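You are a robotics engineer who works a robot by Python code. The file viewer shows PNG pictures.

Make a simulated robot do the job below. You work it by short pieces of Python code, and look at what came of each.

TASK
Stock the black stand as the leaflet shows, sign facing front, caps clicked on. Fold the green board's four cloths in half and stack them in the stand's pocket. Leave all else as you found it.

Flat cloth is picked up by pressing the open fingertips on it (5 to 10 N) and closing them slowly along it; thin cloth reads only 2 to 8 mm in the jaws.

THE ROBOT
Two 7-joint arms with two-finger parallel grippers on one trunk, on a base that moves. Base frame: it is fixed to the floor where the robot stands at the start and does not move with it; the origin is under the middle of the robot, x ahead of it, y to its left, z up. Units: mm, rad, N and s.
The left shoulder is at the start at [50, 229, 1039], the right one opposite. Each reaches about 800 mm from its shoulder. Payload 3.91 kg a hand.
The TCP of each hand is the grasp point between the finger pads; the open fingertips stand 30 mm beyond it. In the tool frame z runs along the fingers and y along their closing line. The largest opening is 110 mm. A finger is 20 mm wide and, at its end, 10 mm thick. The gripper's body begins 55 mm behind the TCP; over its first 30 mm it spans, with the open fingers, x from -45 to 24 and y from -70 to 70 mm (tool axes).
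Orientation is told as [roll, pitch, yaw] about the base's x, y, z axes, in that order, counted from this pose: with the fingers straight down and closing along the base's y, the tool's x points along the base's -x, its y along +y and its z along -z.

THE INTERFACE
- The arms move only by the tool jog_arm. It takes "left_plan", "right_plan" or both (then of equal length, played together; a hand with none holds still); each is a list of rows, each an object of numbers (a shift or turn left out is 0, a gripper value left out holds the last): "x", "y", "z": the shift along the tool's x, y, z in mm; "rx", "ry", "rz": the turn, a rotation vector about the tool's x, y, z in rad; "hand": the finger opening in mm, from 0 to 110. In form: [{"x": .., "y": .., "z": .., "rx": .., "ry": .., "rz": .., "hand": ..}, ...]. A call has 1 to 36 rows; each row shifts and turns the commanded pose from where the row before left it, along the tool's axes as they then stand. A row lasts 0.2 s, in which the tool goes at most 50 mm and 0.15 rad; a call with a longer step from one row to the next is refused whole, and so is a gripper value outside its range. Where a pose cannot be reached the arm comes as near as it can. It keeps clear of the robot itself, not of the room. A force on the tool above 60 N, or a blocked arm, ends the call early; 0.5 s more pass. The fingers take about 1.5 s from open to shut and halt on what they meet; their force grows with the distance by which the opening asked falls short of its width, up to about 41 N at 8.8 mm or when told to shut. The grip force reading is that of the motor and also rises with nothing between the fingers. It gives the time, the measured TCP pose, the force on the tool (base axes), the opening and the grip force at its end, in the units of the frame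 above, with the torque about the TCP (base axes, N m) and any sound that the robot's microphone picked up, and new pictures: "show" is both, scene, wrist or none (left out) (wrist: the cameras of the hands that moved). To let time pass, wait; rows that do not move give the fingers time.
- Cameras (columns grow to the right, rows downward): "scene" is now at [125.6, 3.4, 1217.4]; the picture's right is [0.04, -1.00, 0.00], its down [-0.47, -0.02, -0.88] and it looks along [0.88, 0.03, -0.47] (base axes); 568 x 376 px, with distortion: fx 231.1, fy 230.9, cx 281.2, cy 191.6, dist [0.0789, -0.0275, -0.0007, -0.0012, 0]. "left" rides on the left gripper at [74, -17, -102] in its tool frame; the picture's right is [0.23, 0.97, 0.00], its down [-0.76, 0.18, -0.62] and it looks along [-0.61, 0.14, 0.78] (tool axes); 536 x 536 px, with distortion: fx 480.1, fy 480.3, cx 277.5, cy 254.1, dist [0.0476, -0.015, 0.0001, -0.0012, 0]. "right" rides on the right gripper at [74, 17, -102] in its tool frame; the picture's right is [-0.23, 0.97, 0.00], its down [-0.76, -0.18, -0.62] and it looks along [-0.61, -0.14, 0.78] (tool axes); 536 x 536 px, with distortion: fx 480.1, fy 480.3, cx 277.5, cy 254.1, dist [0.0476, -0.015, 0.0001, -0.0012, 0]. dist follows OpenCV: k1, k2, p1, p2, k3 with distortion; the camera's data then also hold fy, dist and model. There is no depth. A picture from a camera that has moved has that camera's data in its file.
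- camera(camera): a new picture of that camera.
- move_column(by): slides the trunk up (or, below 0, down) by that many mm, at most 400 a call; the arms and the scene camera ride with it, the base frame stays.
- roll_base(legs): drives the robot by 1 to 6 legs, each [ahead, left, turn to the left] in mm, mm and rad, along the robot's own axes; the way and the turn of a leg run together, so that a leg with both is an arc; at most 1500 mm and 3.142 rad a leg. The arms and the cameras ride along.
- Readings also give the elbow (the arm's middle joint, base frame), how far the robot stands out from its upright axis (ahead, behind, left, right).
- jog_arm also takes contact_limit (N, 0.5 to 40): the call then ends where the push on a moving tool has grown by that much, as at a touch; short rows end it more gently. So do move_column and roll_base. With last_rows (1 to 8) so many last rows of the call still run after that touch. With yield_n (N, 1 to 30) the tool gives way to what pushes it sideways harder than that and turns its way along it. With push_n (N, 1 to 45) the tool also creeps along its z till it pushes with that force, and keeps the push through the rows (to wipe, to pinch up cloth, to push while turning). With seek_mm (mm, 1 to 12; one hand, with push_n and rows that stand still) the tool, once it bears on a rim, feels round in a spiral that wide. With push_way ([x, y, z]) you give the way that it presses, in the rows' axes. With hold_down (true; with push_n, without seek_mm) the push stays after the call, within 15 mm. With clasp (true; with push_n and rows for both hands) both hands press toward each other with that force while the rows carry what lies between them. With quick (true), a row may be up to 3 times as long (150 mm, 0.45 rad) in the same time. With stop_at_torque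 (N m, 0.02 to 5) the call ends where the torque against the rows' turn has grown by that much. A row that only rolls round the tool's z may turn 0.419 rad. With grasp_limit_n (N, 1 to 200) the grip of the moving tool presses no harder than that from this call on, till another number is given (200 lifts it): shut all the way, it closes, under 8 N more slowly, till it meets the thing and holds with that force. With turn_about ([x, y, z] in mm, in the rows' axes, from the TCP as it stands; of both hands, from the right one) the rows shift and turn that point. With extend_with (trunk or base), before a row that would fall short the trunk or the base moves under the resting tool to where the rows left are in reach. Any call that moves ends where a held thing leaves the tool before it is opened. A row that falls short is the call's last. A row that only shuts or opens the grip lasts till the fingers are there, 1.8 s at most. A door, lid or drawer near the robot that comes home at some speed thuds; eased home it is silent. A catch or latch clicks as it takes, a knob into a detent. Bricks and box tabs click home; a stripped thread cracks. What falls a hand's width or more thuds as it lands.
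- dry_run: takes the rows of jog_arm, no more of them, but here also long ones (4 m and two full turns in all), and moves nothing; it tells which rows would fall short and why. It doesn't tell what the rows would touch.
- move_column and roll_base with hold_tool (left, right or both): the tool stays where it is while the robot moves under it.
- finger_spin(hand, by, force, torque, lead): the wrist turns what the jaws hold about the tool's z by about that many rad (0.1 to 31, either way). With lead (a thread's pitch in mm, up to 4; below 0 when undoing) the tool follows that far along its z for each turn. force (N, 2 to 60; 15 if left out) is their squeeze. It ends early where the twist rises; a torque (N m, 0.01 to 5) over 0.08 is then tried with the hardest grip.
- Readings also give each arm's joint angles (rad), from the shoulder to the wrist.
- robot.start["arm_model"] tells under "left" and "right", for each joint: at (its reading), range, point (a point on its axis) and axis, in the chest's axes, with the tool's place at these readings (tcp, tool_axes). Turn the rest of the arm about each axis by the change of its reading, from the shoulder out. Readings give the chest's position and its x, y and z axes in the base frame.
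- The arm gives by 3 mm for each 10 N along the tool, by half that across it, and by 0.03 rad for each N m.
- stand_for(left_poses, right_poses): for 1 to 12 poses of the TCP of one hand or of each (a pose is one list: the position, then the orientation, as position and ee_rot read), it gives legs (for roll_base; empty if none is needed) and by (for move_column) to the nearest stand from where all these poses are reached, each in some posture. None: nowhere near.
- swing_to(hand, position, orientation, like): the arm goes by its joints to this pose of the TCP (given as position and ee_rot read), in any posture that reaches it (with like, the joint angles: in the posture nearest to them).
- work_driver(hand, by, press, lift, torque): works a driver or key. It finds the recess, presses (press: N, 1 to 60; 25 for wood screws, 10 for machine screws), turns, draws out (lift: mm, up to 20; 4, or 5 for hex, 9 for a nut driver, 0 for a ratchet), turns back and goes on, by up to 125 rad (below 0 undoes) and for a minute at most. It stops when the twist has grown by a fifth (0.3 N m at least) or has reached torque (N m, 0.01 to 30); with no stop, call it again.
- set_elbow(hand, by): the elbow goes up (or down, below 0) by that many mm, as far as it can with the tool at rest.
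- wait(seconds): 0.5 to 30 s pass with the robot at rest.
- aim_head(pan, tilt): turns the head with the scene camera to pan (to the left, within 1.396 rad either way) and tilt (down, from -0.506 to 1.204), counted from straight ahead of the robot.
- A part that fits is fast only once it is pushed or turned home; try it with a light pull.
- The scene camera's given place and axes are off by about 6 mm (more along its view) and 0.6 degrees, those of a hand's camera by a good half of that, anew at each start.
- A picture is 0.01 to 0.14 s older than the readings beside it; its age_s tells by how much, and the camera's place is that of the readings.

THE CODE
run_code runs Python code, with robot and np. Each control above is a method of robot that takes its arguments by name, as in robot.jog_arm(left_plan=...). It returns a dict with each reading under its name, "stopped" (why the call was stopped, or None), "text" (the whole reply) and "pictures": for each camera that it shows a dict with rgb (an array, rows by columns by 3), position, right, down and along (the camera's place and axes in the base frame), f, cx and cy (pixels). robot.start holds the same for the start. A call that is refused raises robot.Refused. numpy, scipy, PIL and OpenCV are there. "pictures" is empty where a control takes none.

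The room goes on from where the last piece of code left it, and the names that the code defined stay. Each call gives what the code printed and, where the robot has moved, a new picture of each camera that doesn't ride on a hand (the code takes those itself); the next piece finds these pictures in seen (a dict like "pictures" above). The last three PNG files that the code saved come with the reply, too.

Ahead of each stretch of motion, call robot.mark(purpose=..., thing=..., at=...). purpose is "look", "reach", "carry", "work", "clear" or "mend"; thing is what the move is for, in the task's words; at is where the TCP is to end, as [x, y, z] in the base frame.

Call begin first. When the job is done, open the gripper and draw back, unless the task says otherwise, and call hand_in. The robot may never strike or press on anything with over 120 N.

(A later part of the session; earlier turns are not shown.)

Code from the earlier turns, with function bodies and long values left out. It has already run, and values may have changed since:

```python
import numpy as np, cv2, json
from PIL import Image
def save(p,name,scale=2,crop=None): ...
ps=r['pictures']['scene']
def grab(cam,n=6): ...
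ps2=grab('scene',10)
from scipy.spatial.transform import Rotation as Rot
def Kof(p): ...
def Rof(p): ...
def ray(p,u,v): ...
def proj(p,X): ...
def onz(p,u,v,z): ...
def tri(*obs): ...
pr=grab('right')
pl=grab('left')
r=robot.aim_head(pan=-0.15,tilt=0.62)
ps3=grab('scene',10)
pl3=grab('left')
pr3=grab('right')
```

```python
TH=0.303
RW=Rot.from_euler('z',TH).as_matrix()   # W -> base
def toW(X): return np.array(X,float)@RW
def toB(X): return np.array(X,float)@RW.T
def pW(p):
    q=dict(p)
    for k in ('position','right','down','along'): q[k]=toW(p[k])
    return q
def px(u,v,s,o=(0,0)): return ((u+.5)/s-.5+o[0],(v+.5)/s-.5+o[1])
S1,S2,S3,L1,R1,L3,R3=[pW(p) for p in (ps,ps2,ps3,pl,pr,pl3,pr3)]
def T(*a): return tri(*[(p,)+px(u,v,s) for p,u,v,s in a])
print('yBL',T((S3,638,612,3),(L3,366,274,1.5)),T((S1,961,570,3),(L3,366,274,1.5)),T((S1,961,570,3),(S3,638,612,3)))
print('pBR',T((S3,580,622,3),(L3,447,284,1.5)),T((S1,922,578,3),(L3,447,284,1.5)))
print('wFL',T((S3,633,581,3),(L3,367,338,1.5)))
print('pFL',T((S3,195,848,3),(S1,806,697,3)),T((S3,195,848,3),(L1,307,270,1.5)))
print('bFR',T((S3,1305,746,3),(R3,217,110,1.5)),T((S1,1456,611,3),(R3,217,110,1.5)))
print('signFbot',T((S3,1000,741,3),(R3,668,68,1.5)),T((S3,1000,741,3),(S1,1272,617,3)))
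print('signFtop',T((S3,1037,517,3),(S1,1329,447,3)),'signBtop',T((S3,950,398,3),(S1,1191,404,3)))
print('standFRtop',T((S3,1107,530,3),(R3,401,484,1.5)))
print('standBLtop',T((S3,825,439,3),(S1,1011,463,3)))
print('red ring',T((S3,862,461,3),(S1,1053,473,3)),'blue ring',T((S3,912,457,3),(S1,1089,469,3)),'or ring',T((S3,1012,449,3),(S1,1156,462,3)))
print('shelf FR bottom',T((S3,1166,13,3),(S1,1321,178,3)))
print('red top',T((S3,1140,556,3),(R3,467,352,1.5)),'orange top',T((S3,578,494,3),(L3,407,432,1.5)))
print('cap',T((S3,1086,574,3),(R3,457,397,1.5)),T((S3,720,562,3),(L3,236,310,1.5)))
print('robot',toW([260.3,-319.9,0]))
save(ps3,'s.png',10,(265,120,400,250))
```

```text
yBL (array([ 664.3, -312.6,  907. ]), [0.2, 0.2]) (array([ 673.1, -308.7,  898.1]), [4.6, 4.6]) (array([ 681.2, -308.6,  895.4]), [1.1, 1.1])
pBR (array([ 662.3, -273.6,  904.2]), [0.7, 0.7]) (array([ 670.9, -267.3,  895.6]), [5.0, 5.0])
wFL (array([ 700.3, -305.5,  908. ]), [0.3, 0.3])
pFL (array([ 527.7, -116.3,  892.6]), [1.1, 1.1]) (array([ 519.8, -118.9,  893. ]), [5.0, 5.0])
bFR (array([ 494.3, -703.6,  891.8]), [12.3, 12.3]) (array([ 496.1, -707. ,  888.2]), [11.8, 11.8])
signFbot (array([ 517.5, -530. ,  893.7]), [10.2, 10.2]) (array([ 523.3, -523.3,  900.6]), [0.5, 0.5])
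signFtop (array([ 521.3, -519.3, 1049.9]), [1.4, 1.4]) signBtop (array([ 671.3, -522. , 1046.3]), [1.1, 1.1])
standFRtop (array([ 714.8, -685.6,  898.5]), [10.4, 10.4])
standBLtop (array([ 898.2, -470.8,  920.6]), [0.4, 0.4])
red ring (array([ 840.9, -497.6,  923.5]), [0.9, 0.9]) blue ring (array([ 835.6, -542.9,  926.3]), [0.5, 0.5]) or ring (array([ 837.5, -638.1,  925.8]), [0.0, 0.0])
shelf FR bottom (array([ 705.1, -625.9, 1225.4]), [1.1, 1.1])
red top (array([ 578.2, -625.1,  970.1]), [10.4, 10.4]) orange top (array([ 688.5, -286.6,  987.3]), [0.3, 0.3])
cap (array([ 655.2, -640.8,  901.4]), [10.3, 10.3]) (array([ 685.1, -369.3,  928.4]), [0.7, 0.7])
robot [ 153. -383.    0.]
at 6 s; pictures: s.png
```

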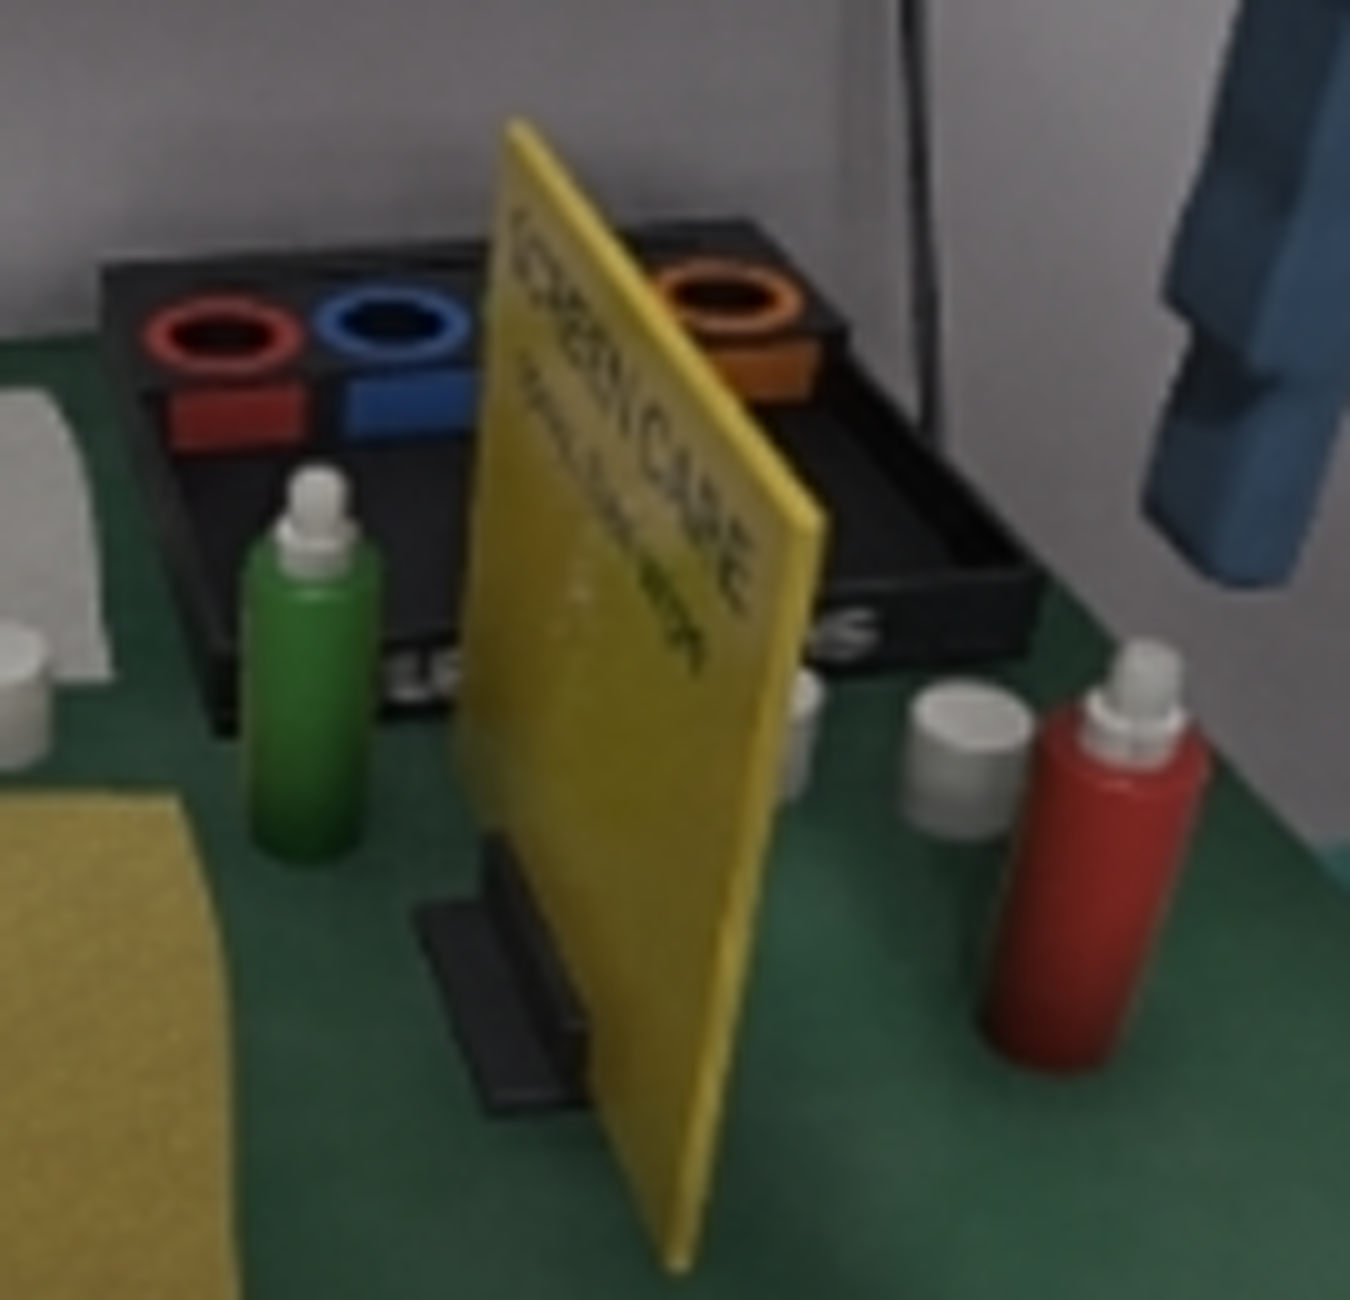

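```python
print('shelf FL',T((S3,125,7,3),(S2,559,580,3),(S1,793,191,3)),'FR',T((S3,1166,13,3),(S2,994,567,3),(S1,1321,178,3)))
print('rod R top',T((S3,1063,233,3),(S2,924,652,3),(S1,1180,312,3)))
print('rod L foot',T((S3,314,632,3),(S2,474,1025,3)), onz(S3,*px(314,632,3),897))
print('bracket R bottom front',T((S3,992,137,3),(S2,893,607,3),(S1,1158,248,3)))
for n,(u,v) in dict(FL=(103,916),FR=(1305,746),BL=(417,488),Bm=(820,462),rodR=(1074,492),standFL=(862,580),standFR=(1104,556)).items(): print(n,onz(S3,*px(u,v,3),897))
print('floor wall',onz(S3,*px(592,968,3),0),onz(S3,*px(1055,892,3),0),'base nub',ray(S3,*px(650,1080,3)))
st=robot.wait(seconds=0.5) if False else r
R0=np.diag([-1.,1,-1])
def toolR(rot): return Rot.from_euler('xyz',rot).as_matrix()@R0
def pose(r,h): return toW(r[h+'_position']),RW.T@toolR(r[h+'_ee_rot'])
def overlay(p,pts,name,scale=3,crop=None,lines=None,labels=None):
    im=p['rgb']; o=(0,0)
    if crop is not None: x0,y0,x1,y1=crop; im=im[y0:y1,x0:x1]; o=(x0,y0)
    im=cv2.resize(im,None,fx=scale,fy=scale,interpolation=cv2.INTER_CUBIC).copy()
    f=lambda X:[(int(round((a-o[0]+.5)*scale-.5)),int(round((b-o[1]+.5)*scale-.5))) for a,b in proj(p,X)]
    if pts is not None and len(pts):
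        for i,q in enumerate(f(pts)):
            cv2.circle(im,q,2,(255,0,255),-1)
            if labels: cv2.putText(im,str(labels[i]),(q[0]+4,q[1]-4),0,.45,(255,255,0),1)
    for L in (lines or []):
        cv2.polylines(im,[np.array(f(L),np.int32)],False,(255,0,255),1,cv2.LINE_AA)
    Image.fromarray(im).save(name)
def fingers(P,R,w=110):
    out=[]
    for s in (-1,1):
        c=[[-10,s*w/2,-30],[-10,s*w/2,30],[10,s*w/2,30],[10,s*w/2,-30]]
        out.append(np.array(c)@R.T+P)
        c=[[-10,s*w/2,30],[-10,s*(w/2+10),30],[10,s*(w/2+10),30],[10,s*w/2,30]]
        out.append(np.array(c)@R.T+P)
    return out
PL,RL=pose(r,'left');PR,RR=pose(r,'right')
overlay(L3,None,'l.png',3,(0,50,536,400),lines=fingers(PL,RL))
overlay(R3,None,'r.png',3,(0,50,536,400),lines=fingers(PR,RR))
overlay(S3,None,'s.png',3,(60,50,568,220),lines=fingers(PR,RR)+fingers(PL,RL))
```

```text
shelf FL (array([ 702. , -156.7, 1223.7]), [3.1, 5.8, 3.1]) FR (array([ 702.4, -625.4, 1226.8]), [2.7, 3.8, 1.5])
rod R top (array([ 903.4, -681.3, 1094. ]), [2.2, 5.7, 3.8])
rod L foot (array([693.5, -98.7, 896.7]), [3.5, 3.5]) [ 687.3 -102.2  897. ]
bracket R bottom front (array([ 854.9, -592.7, 1167.9]), [3.5, 5.0, 1.9])
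FL [ 492.3 -101.9  897. ]
FR [ 500.  -690.9  897. ]
BL [891.  -99.6 897. ]
Bm [ 896.1 -465.2  897. ]
rodR [ 799.6 -687.6  897. ]
standFL [ 692.4 -473.1  897. ]
standFR [ 696.3 -667.7  897. ]
floor wall [906.2 -72.4   0. ] [ 915.6 -877.     0. ] base nub (array([ 271.7, -397.5, 1205.2]), array([ 0.4,  0.2, -0.9]))
at 6 s; pictures: l.png, r.png, s.png
```

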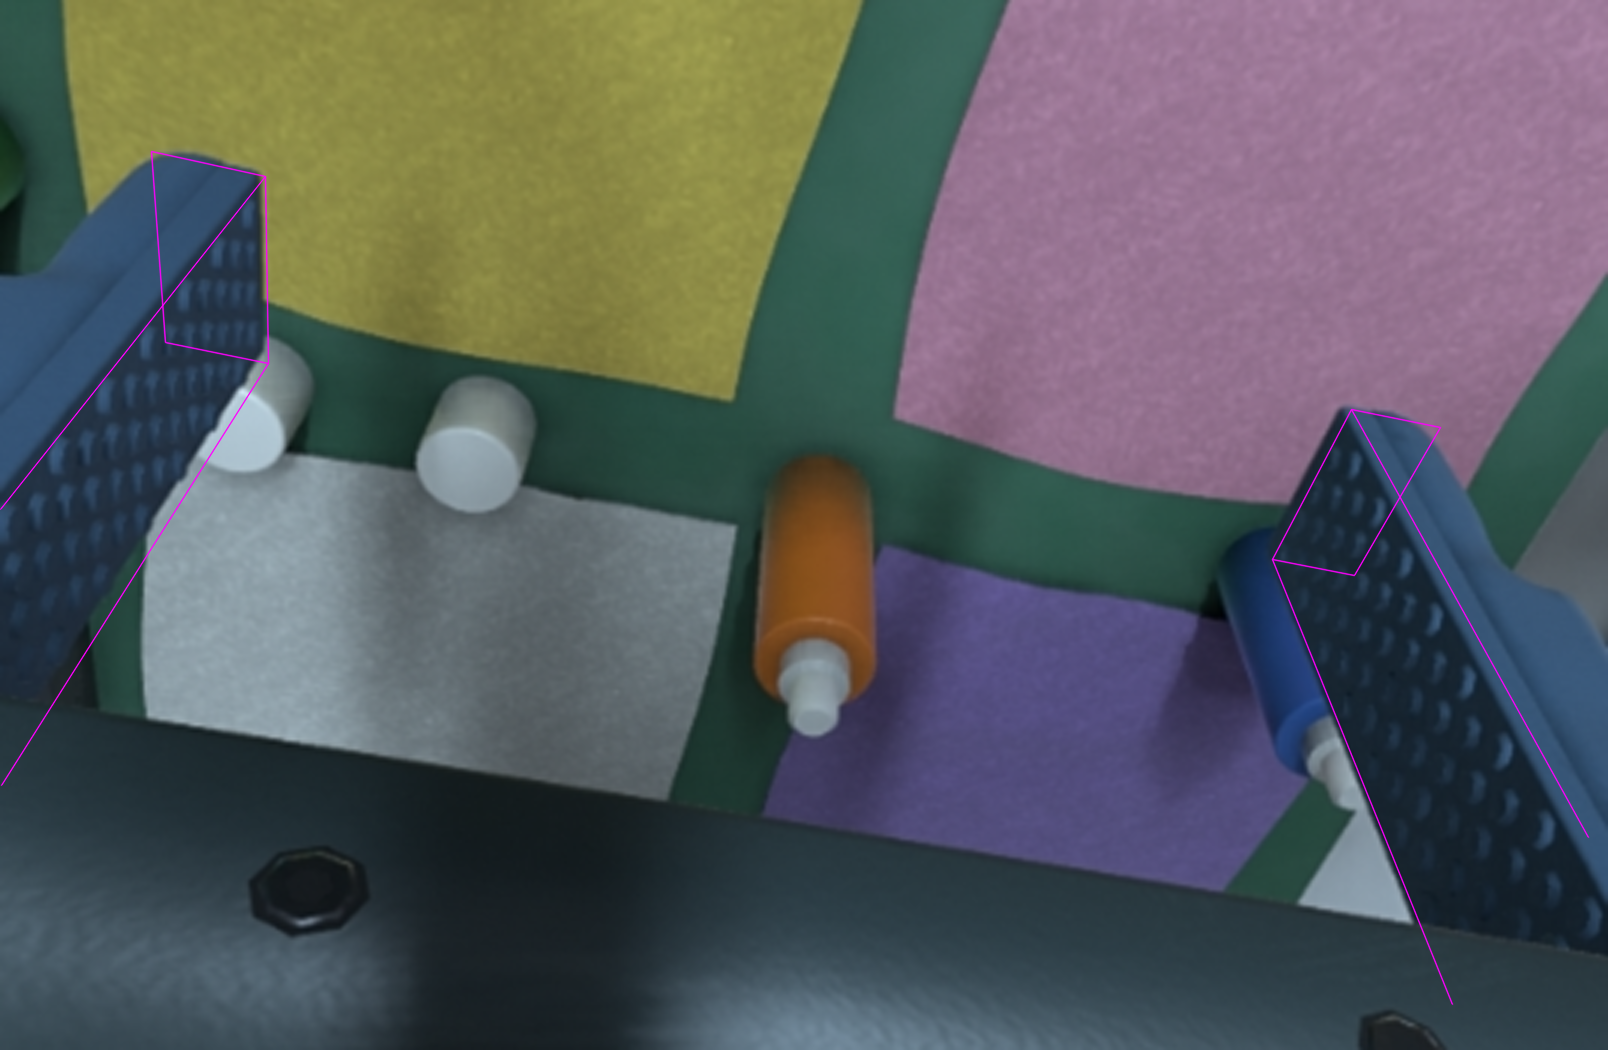

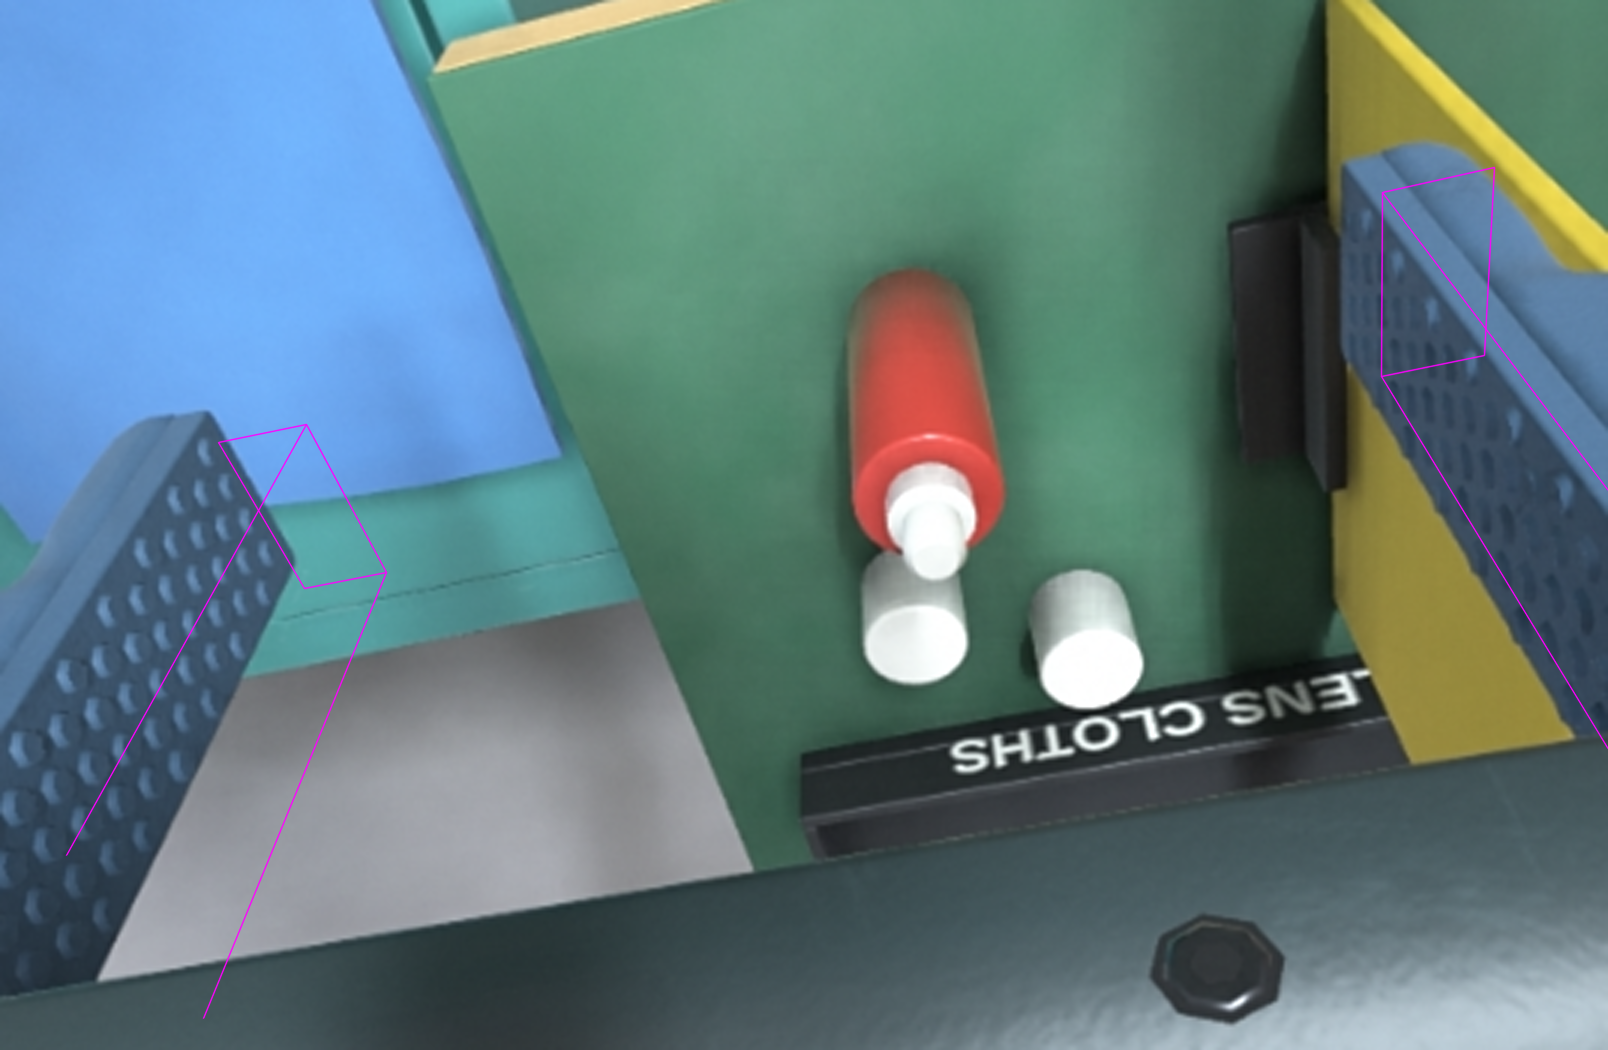

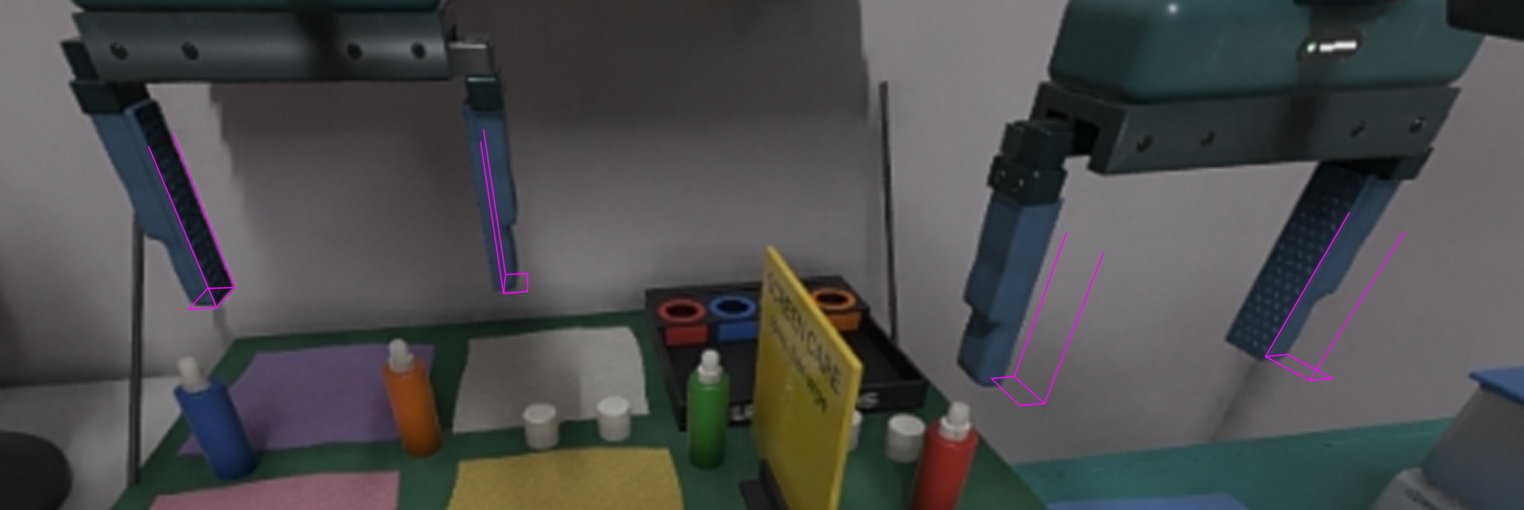

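```python
def tile(p,centers,half=16,s=12,cols=4,gain=1.0):
    ims=[]
    for (cu,cv_) in centers:
        cu=int(round(cu));cv_=int(round(cv_))
        src=cv2.copyMakeBorder(p['rgb'],half,half,half,half,cv2.BORDER_CONSTANT)
        im=src[cv_:cv_+2*half+1,cu:cu+2*half+1]
        im=np.clip(255*(im/255.)**(1/gain),0,255).astype(np.uint8)
        im=cv2.resize(im,None,fx=s,fy=s,interpolation=cv2.INTER_CUBIC).copy()
        for k in range(-half,half+1):
            q=int((k+half+.5)*s)
            if (cu+k)%5==0:
                cv2.line(im,(q,0),(q,8),(255,255,0),1); cv2.putText(im,str(cu+k),(q-12,20),0,.38,(255,255,0),1)
                for j in range(-half,half+1):
                    if (cv_+j)%5==0: cv2.circle(im,(q,int((j+half+.5)*s)),1,(255,0,255),-1)
            if (cv_+k)%5==0:
                cv2.line(im,(0,q),(8,q),(255,255,0),1); cv2.putText(im,str(cv_+k),(9,q+4),0,.38,(255,255,0),1)
        ims.append(cv2.copyMakeBorder(im,1,1,1,1,cv2.BORDER_CONSTANT,value=(255,255,255)))
    while len(ims)%cols: ims.append(np.zeros_like(ims[0]))
    return np.vstack([np.hstack(ims[i:i+cols]) for i in range(0,len(ims),cols)])
def sv(im,name): Image.fromarray(im).save(name)
sv(np.vstack([tile(L3,[(88,109),(88,168),(449,186),(424,236)],gain=1.3),tile(R3,[(447,104),(447,168),(69,186),(98,238)],gain=1.3)]),'a.png')
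sv(tile(S3,[(132,147),(227,143),(388,172),(478,165),(34,305),(434,249),(333,246),(345,172),(316,133),(212,204),(193,207),(211,193)],gain=1.4),'b.png')
for h,p,P,R in (('l',L3,PL,RL),('r',R3,PR,RR)):
    print(h,R.T@(p['position']-P),np.round(Rof(p)@R,3).tolist(),p['cx'],p['cy'],p['f'])
```

```text
l [  73.4  -15.3 -101.7] [[0.226, 0.974, -0.0], [-0.762, 0.176, -0.623], [-0.607, 0.141, 0.782]] 277.5 254.1 480.1
r [  74.5   17.  -101.7] [[-0.229, 0.973, -0.0], [-0.762, -0.179, -0.622], [-0.606, -0.142, 0.783]] 277.5 254.1 480.1
at 6 s; pictures: a.png, b.png
```

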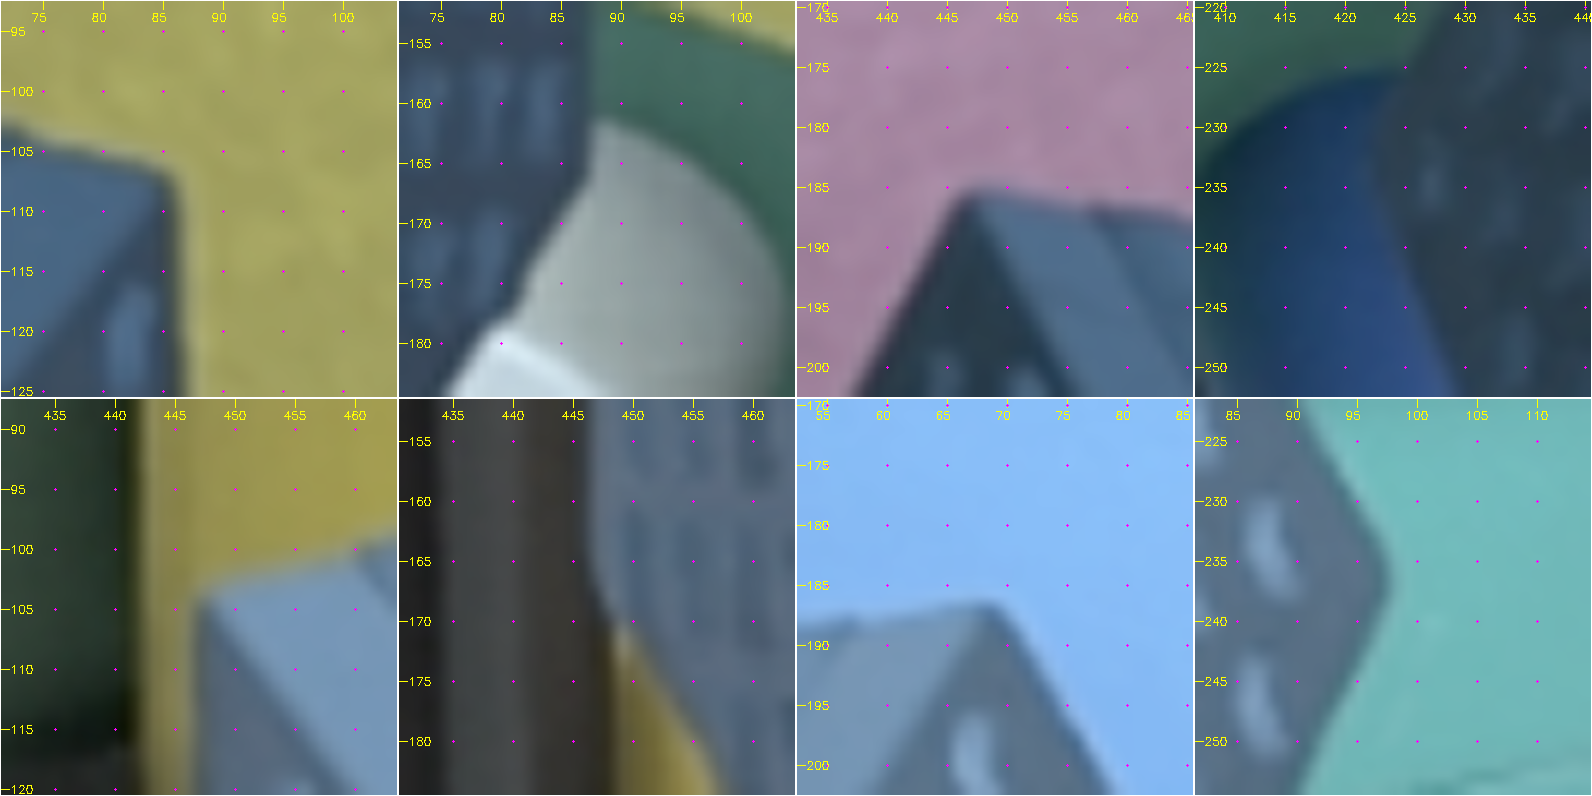

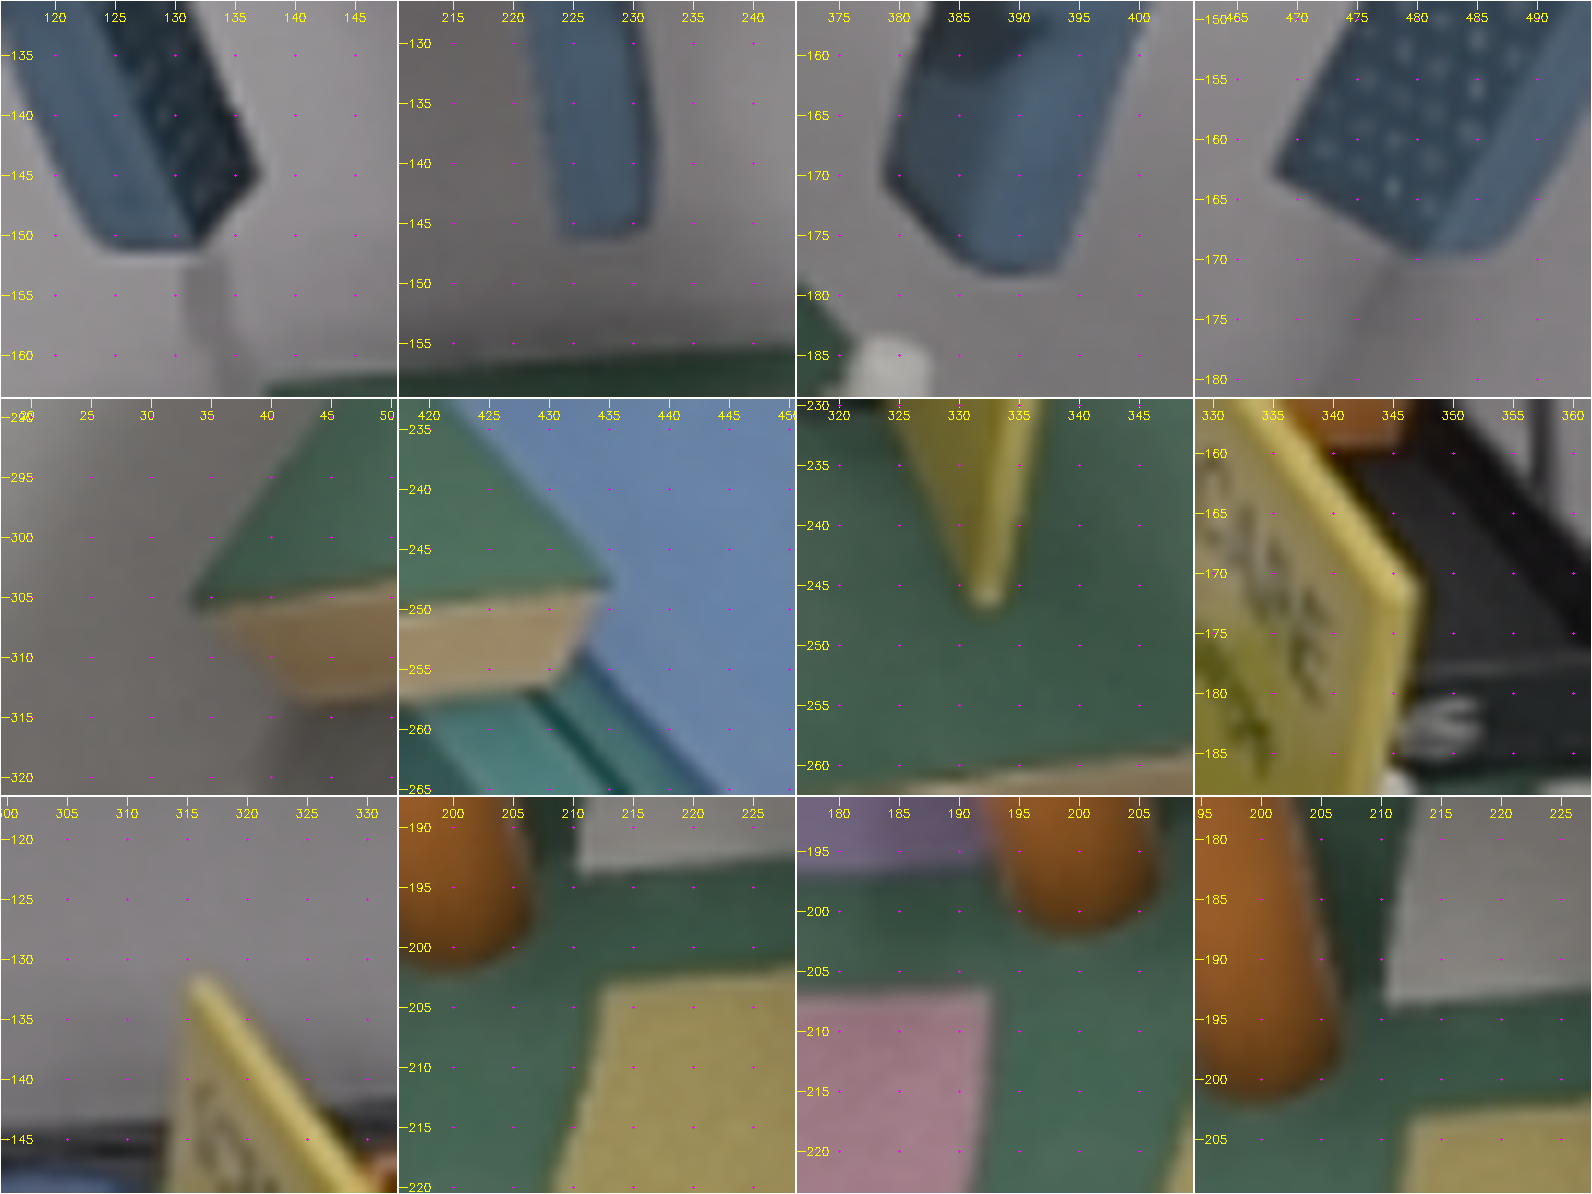

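```python
from scipy.optimize import least_squares
rr=robot.camera(camera='left'); print([k for k in rr.keys()]); 
if 'left_position' in rr: print(rr['left_position'],rr['left_ee_rot'],rr['right_position'],rr['right_ee_rot'])
MOUNT={'left':(np.array([74.,-17,-102]),np.array([[0.229,0.973,0],[-0.762,0.179,-0.622],[-0.606,0.142,0.783]])),
       'right':(np.array([74.,17,-102]),np.array([[-0.229,0.973,0],[-0.762,-0.179,-0.622],[-0.606,-0.142,0.783]]))}
for h in MOUNT:
    U,_,Vt=np.linalg.svd(MOUNT[h][1]); MOUNT[h]=(MOUNT[h][0],U@Vt)
def toolfromcam(p,h):
    t,M=MOUNT[h]; R=Rof(p).T@M; U,_,Vt=np.linalg.svd(R); R=U@Vt
    return p['position']-R@t,R
print(toolfromcam(L3,'left')[0],PL,toolfromcam(R3,'right')[0],PR)
print(toolfromcam(L1,'left')[0],pose(robot.start,'left')[0],toolfromcam(R1,'right')[0],pose(robot.start,'right')[0])
VIEWS={'S1':(S1,'scene',0),'S2':(S2,'scene',0),'L1':(L1,'left',0),'R1':(R1,'right',0),'S3':(S3,'scene',1),'L3':(L3,'left',1),'R3':(R3,'right',1)}
OBS=[] # view, point name, u, v, sigma
def ob(name,view,u,v,s=1,sig=None,o=(0,0)):
    a,b=px(u,v,s,o) if s!=1 else (u,v)
    OBS.append((view,name,a,b,sig or (0.6 if view[0]=='S' else 0.9)))
FOBS=[] # view, handview, tool point, u,v
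for v_,hv,pt,u,v in [('L3','L3',(10,-55,30),85.8,106.3),('L3','L3',(-10,-55,30),87.5,166.5),('L3','L3',(10,55,30),446,185),('L3','L3',(-10,55,30),421.8,234),
   ('R3','R3',(10,55,30),446.7,103.6),('R3','R3',(-10,55,30),446,165.5),('R3','R3',(10,-55,30),69.3,186.2),('R3','R3',(-10,-55,30),98.5,236.7),
   ('S3','L3',(10,55,30),132,151.5),('S3','L3',(-10,55,30),137.5,145),('S3','L3',(10,-55,30),223.8,146.5),
   ('S3','R3',(10,55,30),393,178.5),('S3','R3',(10,-55,30),479.5,170.3),('S3','R3',(-10,-55,30),467.7,163)]: FOBS.append((v_,hv,np.array(pt,float),u,v))
ob('yBL','S3',212.3,203);ob('yBL','L3',734,401,3,o=(0,50));ob('yBL','S1',961,570,3);ob('yBL','S2',660,498,6,o=(140,230))
ob('pBR','S3',192.7,206.3);ob('pBR','L3',893,417,3,o=(0,50));ob('pBR','S1',922,578,3);ob('pBR','S2',577,535,6,o=(140,230))
ob('wFL','S3',210.4,194);ob('wFL','L3',737,525,3,o=(0,50))
ob('pFL','S3',195,848,3);ob('pFL','S1',806,697,3);ob('pFL','L1',307,270,1.5)
ob('pFR','S3',529,799,3);ob('pFR','S1',990,664,3);ob('pFR','S2',732,765,6,o=(140,230));ob('pFR','R1',360,387,6,o=(440,230))
ob('pBL','S3',336,646,3);ob('pBL','S1',774,601,3);ob('pBL','S2',186,676,6,o=(140,230))
ob('yFL','S3',592,782,3);ob('yFL','S1',1024,656,3);ob('yFL','S2',805,718,6,o=(140,230))
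ob('yFR','S3',868,759,3);ob('yFR','S1',1191,634,3);ob('yFR','S2',1136,586,6,o=(140,230))
ob('bFL','S3',33,306);ob('bFL','S1',783,735,3);ob('bFL','L1',348,207,1.5)
ob('bFR','S3',435.5,248.3);ob('bFR','R3',430,73,3,o=(0,50));ob('bFR','S1',1456,611,3);ob('bFR','S2',1556,456,6,o=(140,230))
ob('sFbot','S3',332.3,247.3);ob('sFbot','R3',669,66,1.5);ob('sFbot','S1',1272,617,3);ob('sFbot','S2',1267,524,6,o=(140,230))
ob('sFtop','S3',345.7,171.7);ob('sFtop','S1',1329,447,3);ob('sFtop','S2',1266,177,6,o=(140,230))
ob('sBtop','S3',316.3,131.5);ob('sBtop','S1',1192,403,3);ob('sBtop','S2',1045,97,6,o=(140,230))
ob('standFRtop','S3',1040,566,10,o=(265,120));ob('standFRtop','R3',801,818,3,o=(0,50))
ob('standFRbot','S3',1030,657,10,o=(265,120));ob('standFRbot','R3',802,754,3,o=(0,50))
ob('standBLtop','S3',100,266,10,o=(265,120));ob('standBLtop','S1',1011,463,3);ob('standBLtop','S2',759,219,6,o=(140,230))
ob('standBRtop','S3',750,218,10,o=(265,120));ob('standBRtop','S1',1147,447,3);ob('standBRtop','S2',1000,162,6,o=(140,230))
ob('ringR','S3',224,334,10,o=(265,120));ob('ringR','S1',1053,473,3);ob('ringR','S2',838,233,6,o=(140,230))
ob('ringB','S3',392,321,10,o=(265,120));ob('ringB','S1',1089,469,3);ob('ringB','S2',901,216,6,o=(140,230))
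ob('ringO','S3',724,297,10,o=(265,120));ob('ringO','S1',1156,462,3);ob('ringO','S2',1018,189,6,o=(140,230))
ob('redtop','S3',1149,655,10,o=(265,120));ob('redtop','R3',933,555,3,o=(0,50));ob('redtop','S1',1339,496,3)
ob('orangetop','S3',578,494,3);ob('orangetop','L3',814,715,3,o=(0,50));ob('orangetop','S1',931,485,3)
ob('greentop','S3',318,478,10,o=(265,120));ob('greentop','S1',1148,479,3);ob('greentop','S2',1002,243,6,o=(140,230))
ob('bluetop','S3',368,512,3);ob('bluetop','S1',806,501,3)
ob('cap4','S3',971,716,10,o=(265,120));ob('cap4','R3',915,641,3,o=(0,50))
ob('cap1','S3',720,562,3);ob('cap1','L3',470,468,3,o=(0,50));ob('cap1','S2',755,394,6,o=(140,230))
ob('cap2','S3',793,554,3);ob('cap2','L3',232,428,3,o=(0,50),sig=2);ob('cap2','S2',850,363,6,o=(140,230))
ob('shelfFL','S3',125,7,3,sig=1);ob('shelfFL','S2',559,580,3,sig=1);ob('shelfFL','S1',793,191,3,sig=1)
ob('shelfFR','S3',1166,13,3,sig=1);ob('shelfFR','S2',994,567,3,sig=1);ob('shelfFR','S1',1321,178,3,sig=1)
ob('rodRtop','S3',1063,233,3);ob('rodRtop','S2',924,652,3);ob('rodRtop','S1',1180,312,3)
ob('brackR','S3',992,137,3,sig=1);ob('brackR','S2',893,607,3,sig=1);ob('brackR','S1',1158,248,3,sig=1)
FLAT=['yBL','pBR','wFL','pFL','pFR','pBL','yFL','yFR']
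def applymount(p,m):
    q=dict(p);Rc=Rof(p); q['position']=p['position']+Rc.T@m[:3]
    Rn=Rot.from_rotvec(m[3:]).as_matrix().T@Rc; q['right'],q['down'],q['along']=Rn; return q
def applyrigid(p,d,c):
    q=dict(p);Q=Rot.from_rotvec(d[3:]).as_matrix(); q['position']=c+Q@(p['position']-c)+d[:3]
    q['right'],q['down'],q['along']=Rof(p)@Q.T; return q
def fastproj(p,X):
    Xc=Rof(p)@(X-p['position']);x,y=Xc[0]/Xc[2],Xc[1]/Xc[2];k1,k2,p1,p2,k3=p['dist'];r2=x*x+y*y;g=1+k1*r2+k2*r2*r2
    return np.array([p['f']*(x*g+2*p1*x*y+p2*(r2+2*x*x))+p['cx'],p['fy']*(y*g+p1*(r2+2*y*y)+2*p2*x*y)+p['cy']])
def bundle(refbase=1,extra=None,verbose=True):
    names=sorted({o[1] for o in OBS}); hv=[k for k,v in VIEWS.items() if v[1]!='scene']; bs=sorted({v[2] for v in VIEWS.values()}-{refbase})
    cams=['scene','left','right']
    X0=[tri(*[(VIEWS[o[0]][0],o[2],o[3]) for o in OBS if o[1]==n])[0] for n in names]
    x0=np.concatenate([np.zeros(18+6*len(hv)+3*len(bs)),np.ravel(X0)])
    TP={k:toolfromcam(VIEWS[k][0],VIEWS[k][1]) for k in hv}
    def unpack(x):
        M={c:x[6*i:6*i+6]*[1,1,1,.001,.001,.001] for i,c in enumerate(cams)}; i=18
        D={k:x[i+6*j:i+6*j+6]*[1,1,1,.001,.001,.001] for j,k in enumerate(hv)}; i+=6*len(hv)
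        B={b:np.array([x[i+3*j],x[i+3*j+1],0,0,0,x[i+3*j+2]*.001]) for j,b in enumerate(bs)};B[refbase]=np.zeros(6); i+=3*len(bs)
        X=dict(zip(names,x[i:].reshape(-1,3)));V={};TT={}
        for k,(p,c,b) in VIEWS.items():
            q=applymount(p,M[c])
            if c!='scene':
                P,R=TP[k];q=applyrigid(q,D[k],P);Q=Rot.from_rotvec(B[b][3:]).as_matrix()
                TT[k]=(Q@(P+D[k][:3])+B[b][:3],Q@Rot.from_rotvec(D[k][3:]).as_matrix()@R)
            V[k]=applyrigid(q,B[b],np.zeros(3))
        return M,D,B,X,V,TT
    def f(x):
        M,D,B,X,V,TT=unpack(x);res=[]
        for v,n,a,b,s in OBS: res.append((fastproj(V[v],X[n])-(a,b))/s)
        for v,k,pt,a,b in FOBS: res.append((fastproj(V[v],TT[k][0]+TT[k][1]@pt)-(a,b))/0.7)
        res.append(M['scene']/[5,5,8,.008,.008,.008])
        for c in cams[1:]: res.append(M[c]/[3,3,5,.005,.005,.005])
        for k in hv: res.append(D[k]/[2,2,2,.004,.004,.004])
        for b in bs: res.append(B[b][[0,1,5]]/[4,4,.005])
        z=np.array([X[n][2] for n in FLAT]);res.append((z-z.mean())/1.0)
        if extra: res.append(np.array(extra(X)))
        return np.concatenate(res)
    s=least_squares(f,x0,loss='soft_l1',f_scale=2,max_nfev=25);M,D,B,X,V,TT=unpack(s.x)
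    if verbose:
        for dct in (M,D,B):
            for k,m in dct.items(): print(k,m[:3],m[3:]*1000)
        for n in names: print(n,X[n],[round(float(np.linalg.norm(fastproj(V[o[0]],X[n])-o[2:4])),1) for o in OBS if o[1]==n])
        print([round(float(np.linalg.norm(fastproj(V[v],TT[k][0]+TT[k][1]@pt)-(a,b))),1) for v,k,pt,a,b in FOBS])
    return M,D,B,X,V,TT
CM,CD,CB,CX,CV,CT=bundle()
```

```text
['stopped', 'text', 'taken', 'pictures']
[ 563.4 -313.4 1109.1] [ 562.7 -314.9 1109.3] [ 484.4 -630.1 1083.9] [ 484.9 -630.2 1084.2]
[ 414.2  -56.9 1109. ] [ 413.7  -58.1 1109.4] [ 244.1 -335.8 1083.9] [ 244.4 -335.4 1084.2]
scene [  8.    5.5 -11.4] [-0.1 -2.5  3. ]
left [3.5 1.1 0.1] [-3.4 -8.1 -2.3]
right [ 5.4 -0.6  7.3] [-6.4  7.8  2.1]
L1 [-0.9 -1.4 -0.3] [-1.1  0.9 -0.6]
R1 [1.  1.1 1.3] [ 1.2 -2.2  1. ]
L3 [-0.7 -1.2 -1.8] [-2.6 -2.5 -1.8]
R3 [1.1 2.5 1.9] [-3.8 -1.1  0. ]
0 [ 0.2 -0.5  0. ] [0.  0.  1.4]
1 [0. 0. 0.] [0. 0. 0.]
bFL [486.1 -94.8 888. ] [0.2, 0.5, 0.2]
bFR [ 493.8 -704.4  888. ] [1.2, 0.6, 0.4, 0.5]
bluetop [ 692.9 -160.4  977.2] [0.0, 0.0]
brackR [ 853.8 -601.9 1165.3] [0.1, 0.3, 0.2]
cap1 [ 694.7 -372.3  915.5] [0.5, 0.3, 0.1]
cap2 [ 696.4 -427.4  916.1] [0.2, 0.7, 0.1]
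cap4 [ 638.2 -634.5  915.2] [0.3, 0.2]
greentop [ 653.2 -491.7  978.8] [0.1, 0.2, 0.1]
orangetop [ 697.6 -285.2  978.1] [0.4, 0.3, 0.1]
pBL [ 666.2 -120.3  892.7] [0.1, 0.5, 0.3]
pBR [ 670.1 -272.1  892.4] [0.2, 0.4, 0.7, 0.0]
pFL [ 516.1 -119.   892.6] [0.2, 0.1, 0.1]
pFR [ 518.4 -271.1  892.3] [0.0, 0.4, 0.1, 0.3]
redtop [ 566.9 -621.2  979. ] [0.6, 0.3, 0.3]
ringB [ 833.3 -551.   922.9] [0.1, 0.3, 0.2]
ringO [ 834.9 -647.5  921.9] [0.1, 0.3, 0.2]
ringR [ 835.8 -504.1  921.2] [0.1, 0.1, 0.0]
rodRtop [ 908.5 -694.7 1089.2] [0.2, 0.3, 0.4]
sBtop [ 663.6 -529.3 1046.1] [0.1, 0.1, 0.2]
sFbot [ 514.4 -529.5  896.1] [0.5, 0.2, 0.5, 0.2]
sFtop [ 514.  -528.7 1047.2] [0.4, 0.4, 0.2]
shelfFL [ 693.2 -159.  1223.8] [0.3, 0.2, 0.8]
shelfFR [ 698.3 -635.3 1225.8] [0.3, 0.6, 0.2]
standBLtop [ 890.7 -476.2  918.7] [0.1, 0.2, 0.3]
standBRtop [ 890.2 -675.   920.6] [0.1, 0.2, 0.2]
standFRbot [ 687.7 -674.9  894.7] [0.2, 0.2]
standFRtop [ 691.3 -675.5  915.8] [0.7, 0.5]
wFL [ 711.9 -304.5  892.4] [0.3, 0.1]
yBL [ 674.5 -312.6  893. ] [0.2, 0.1, 0.3, 0.2]
yFL [ 523.4 -302.4  892.6] [0.3, 0.4, 0.1]
yFR [ 515.9 -453.8  892.4] [0.1, 0.4, 0.2]
[0.7, 1.1, 1.0, 1.2, 1.2, 2.4, 1.4, 1.4, 0.3, 0.4, 0.2, 1.3, 0.5, 0.9]
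at 6 s; pictures: none, as the robot has not moved
```

```python
C3=CV['S3'];C1=CV['S1'];C2=CV['S2']
sv(tile(S3,[(139,163),(205,158),(262,154),(292,146),(335,144),(73,22),(205,22),(86,66),(208,66),(106,0),(354,78),(104,210)],gain=1.7),'a.png')
PLc,RLc=CT['L3']
def box(P,R,x,y,z):
    c=np.array([[a,b,d] for a in x for b in y for d in z],float)@R.T+P
    return [c[[0,1,3,2,0]],c[[4,5,7,6,4]],c[[0,4]],c[[1,5]],c[[2,6]],c[[3,7]]]
PRc,RRc=CT['R3']
overlay(C3,None,'s.png',3,(0,0,568,200),lines=box(PLc,RLc,(-45,24),(-65,65),(-55,-110))+box(PRc,RRc,(-45,24),(-65,65),(-55,-110))+[np.array([[908,v,892] for v in np.linspace(-95,-704,12)])])
PL1,RL1=CT['L1'];PR1,RR1=CT['R1']
def circ(P,R,c,rad,ax):
    e=[i for i in range(3) if i!=ax];a=np.linspace(0,2*np.pi,25);q=np.tile(np.array(c,float),(25,1));q[:,e[0]]+=rad*np.cos(a);q[:,e[1]]+=rad*np.sin(a);return q@R.T+P
overlay(C2,None,'s2.png',3,(0,80,568,376),lines=box(PL1,RL1,(-45,24),(-65,65),(-55,-110))+box(PR1,RR1,(-45,24),(-65,65),(-55,-110))+[circ(PL1,RL1,(0,0,-190),45,0),circ(PL1,RL1,(0,0,-135),45,2),circ(PR1,RR1,(0,0,-135),45,2),np.array([[908,v,892] for v in np.linspace(-95,-704,12)])])
```

```text
at 6 s; pictures: a.png, s.png, s2.png
```

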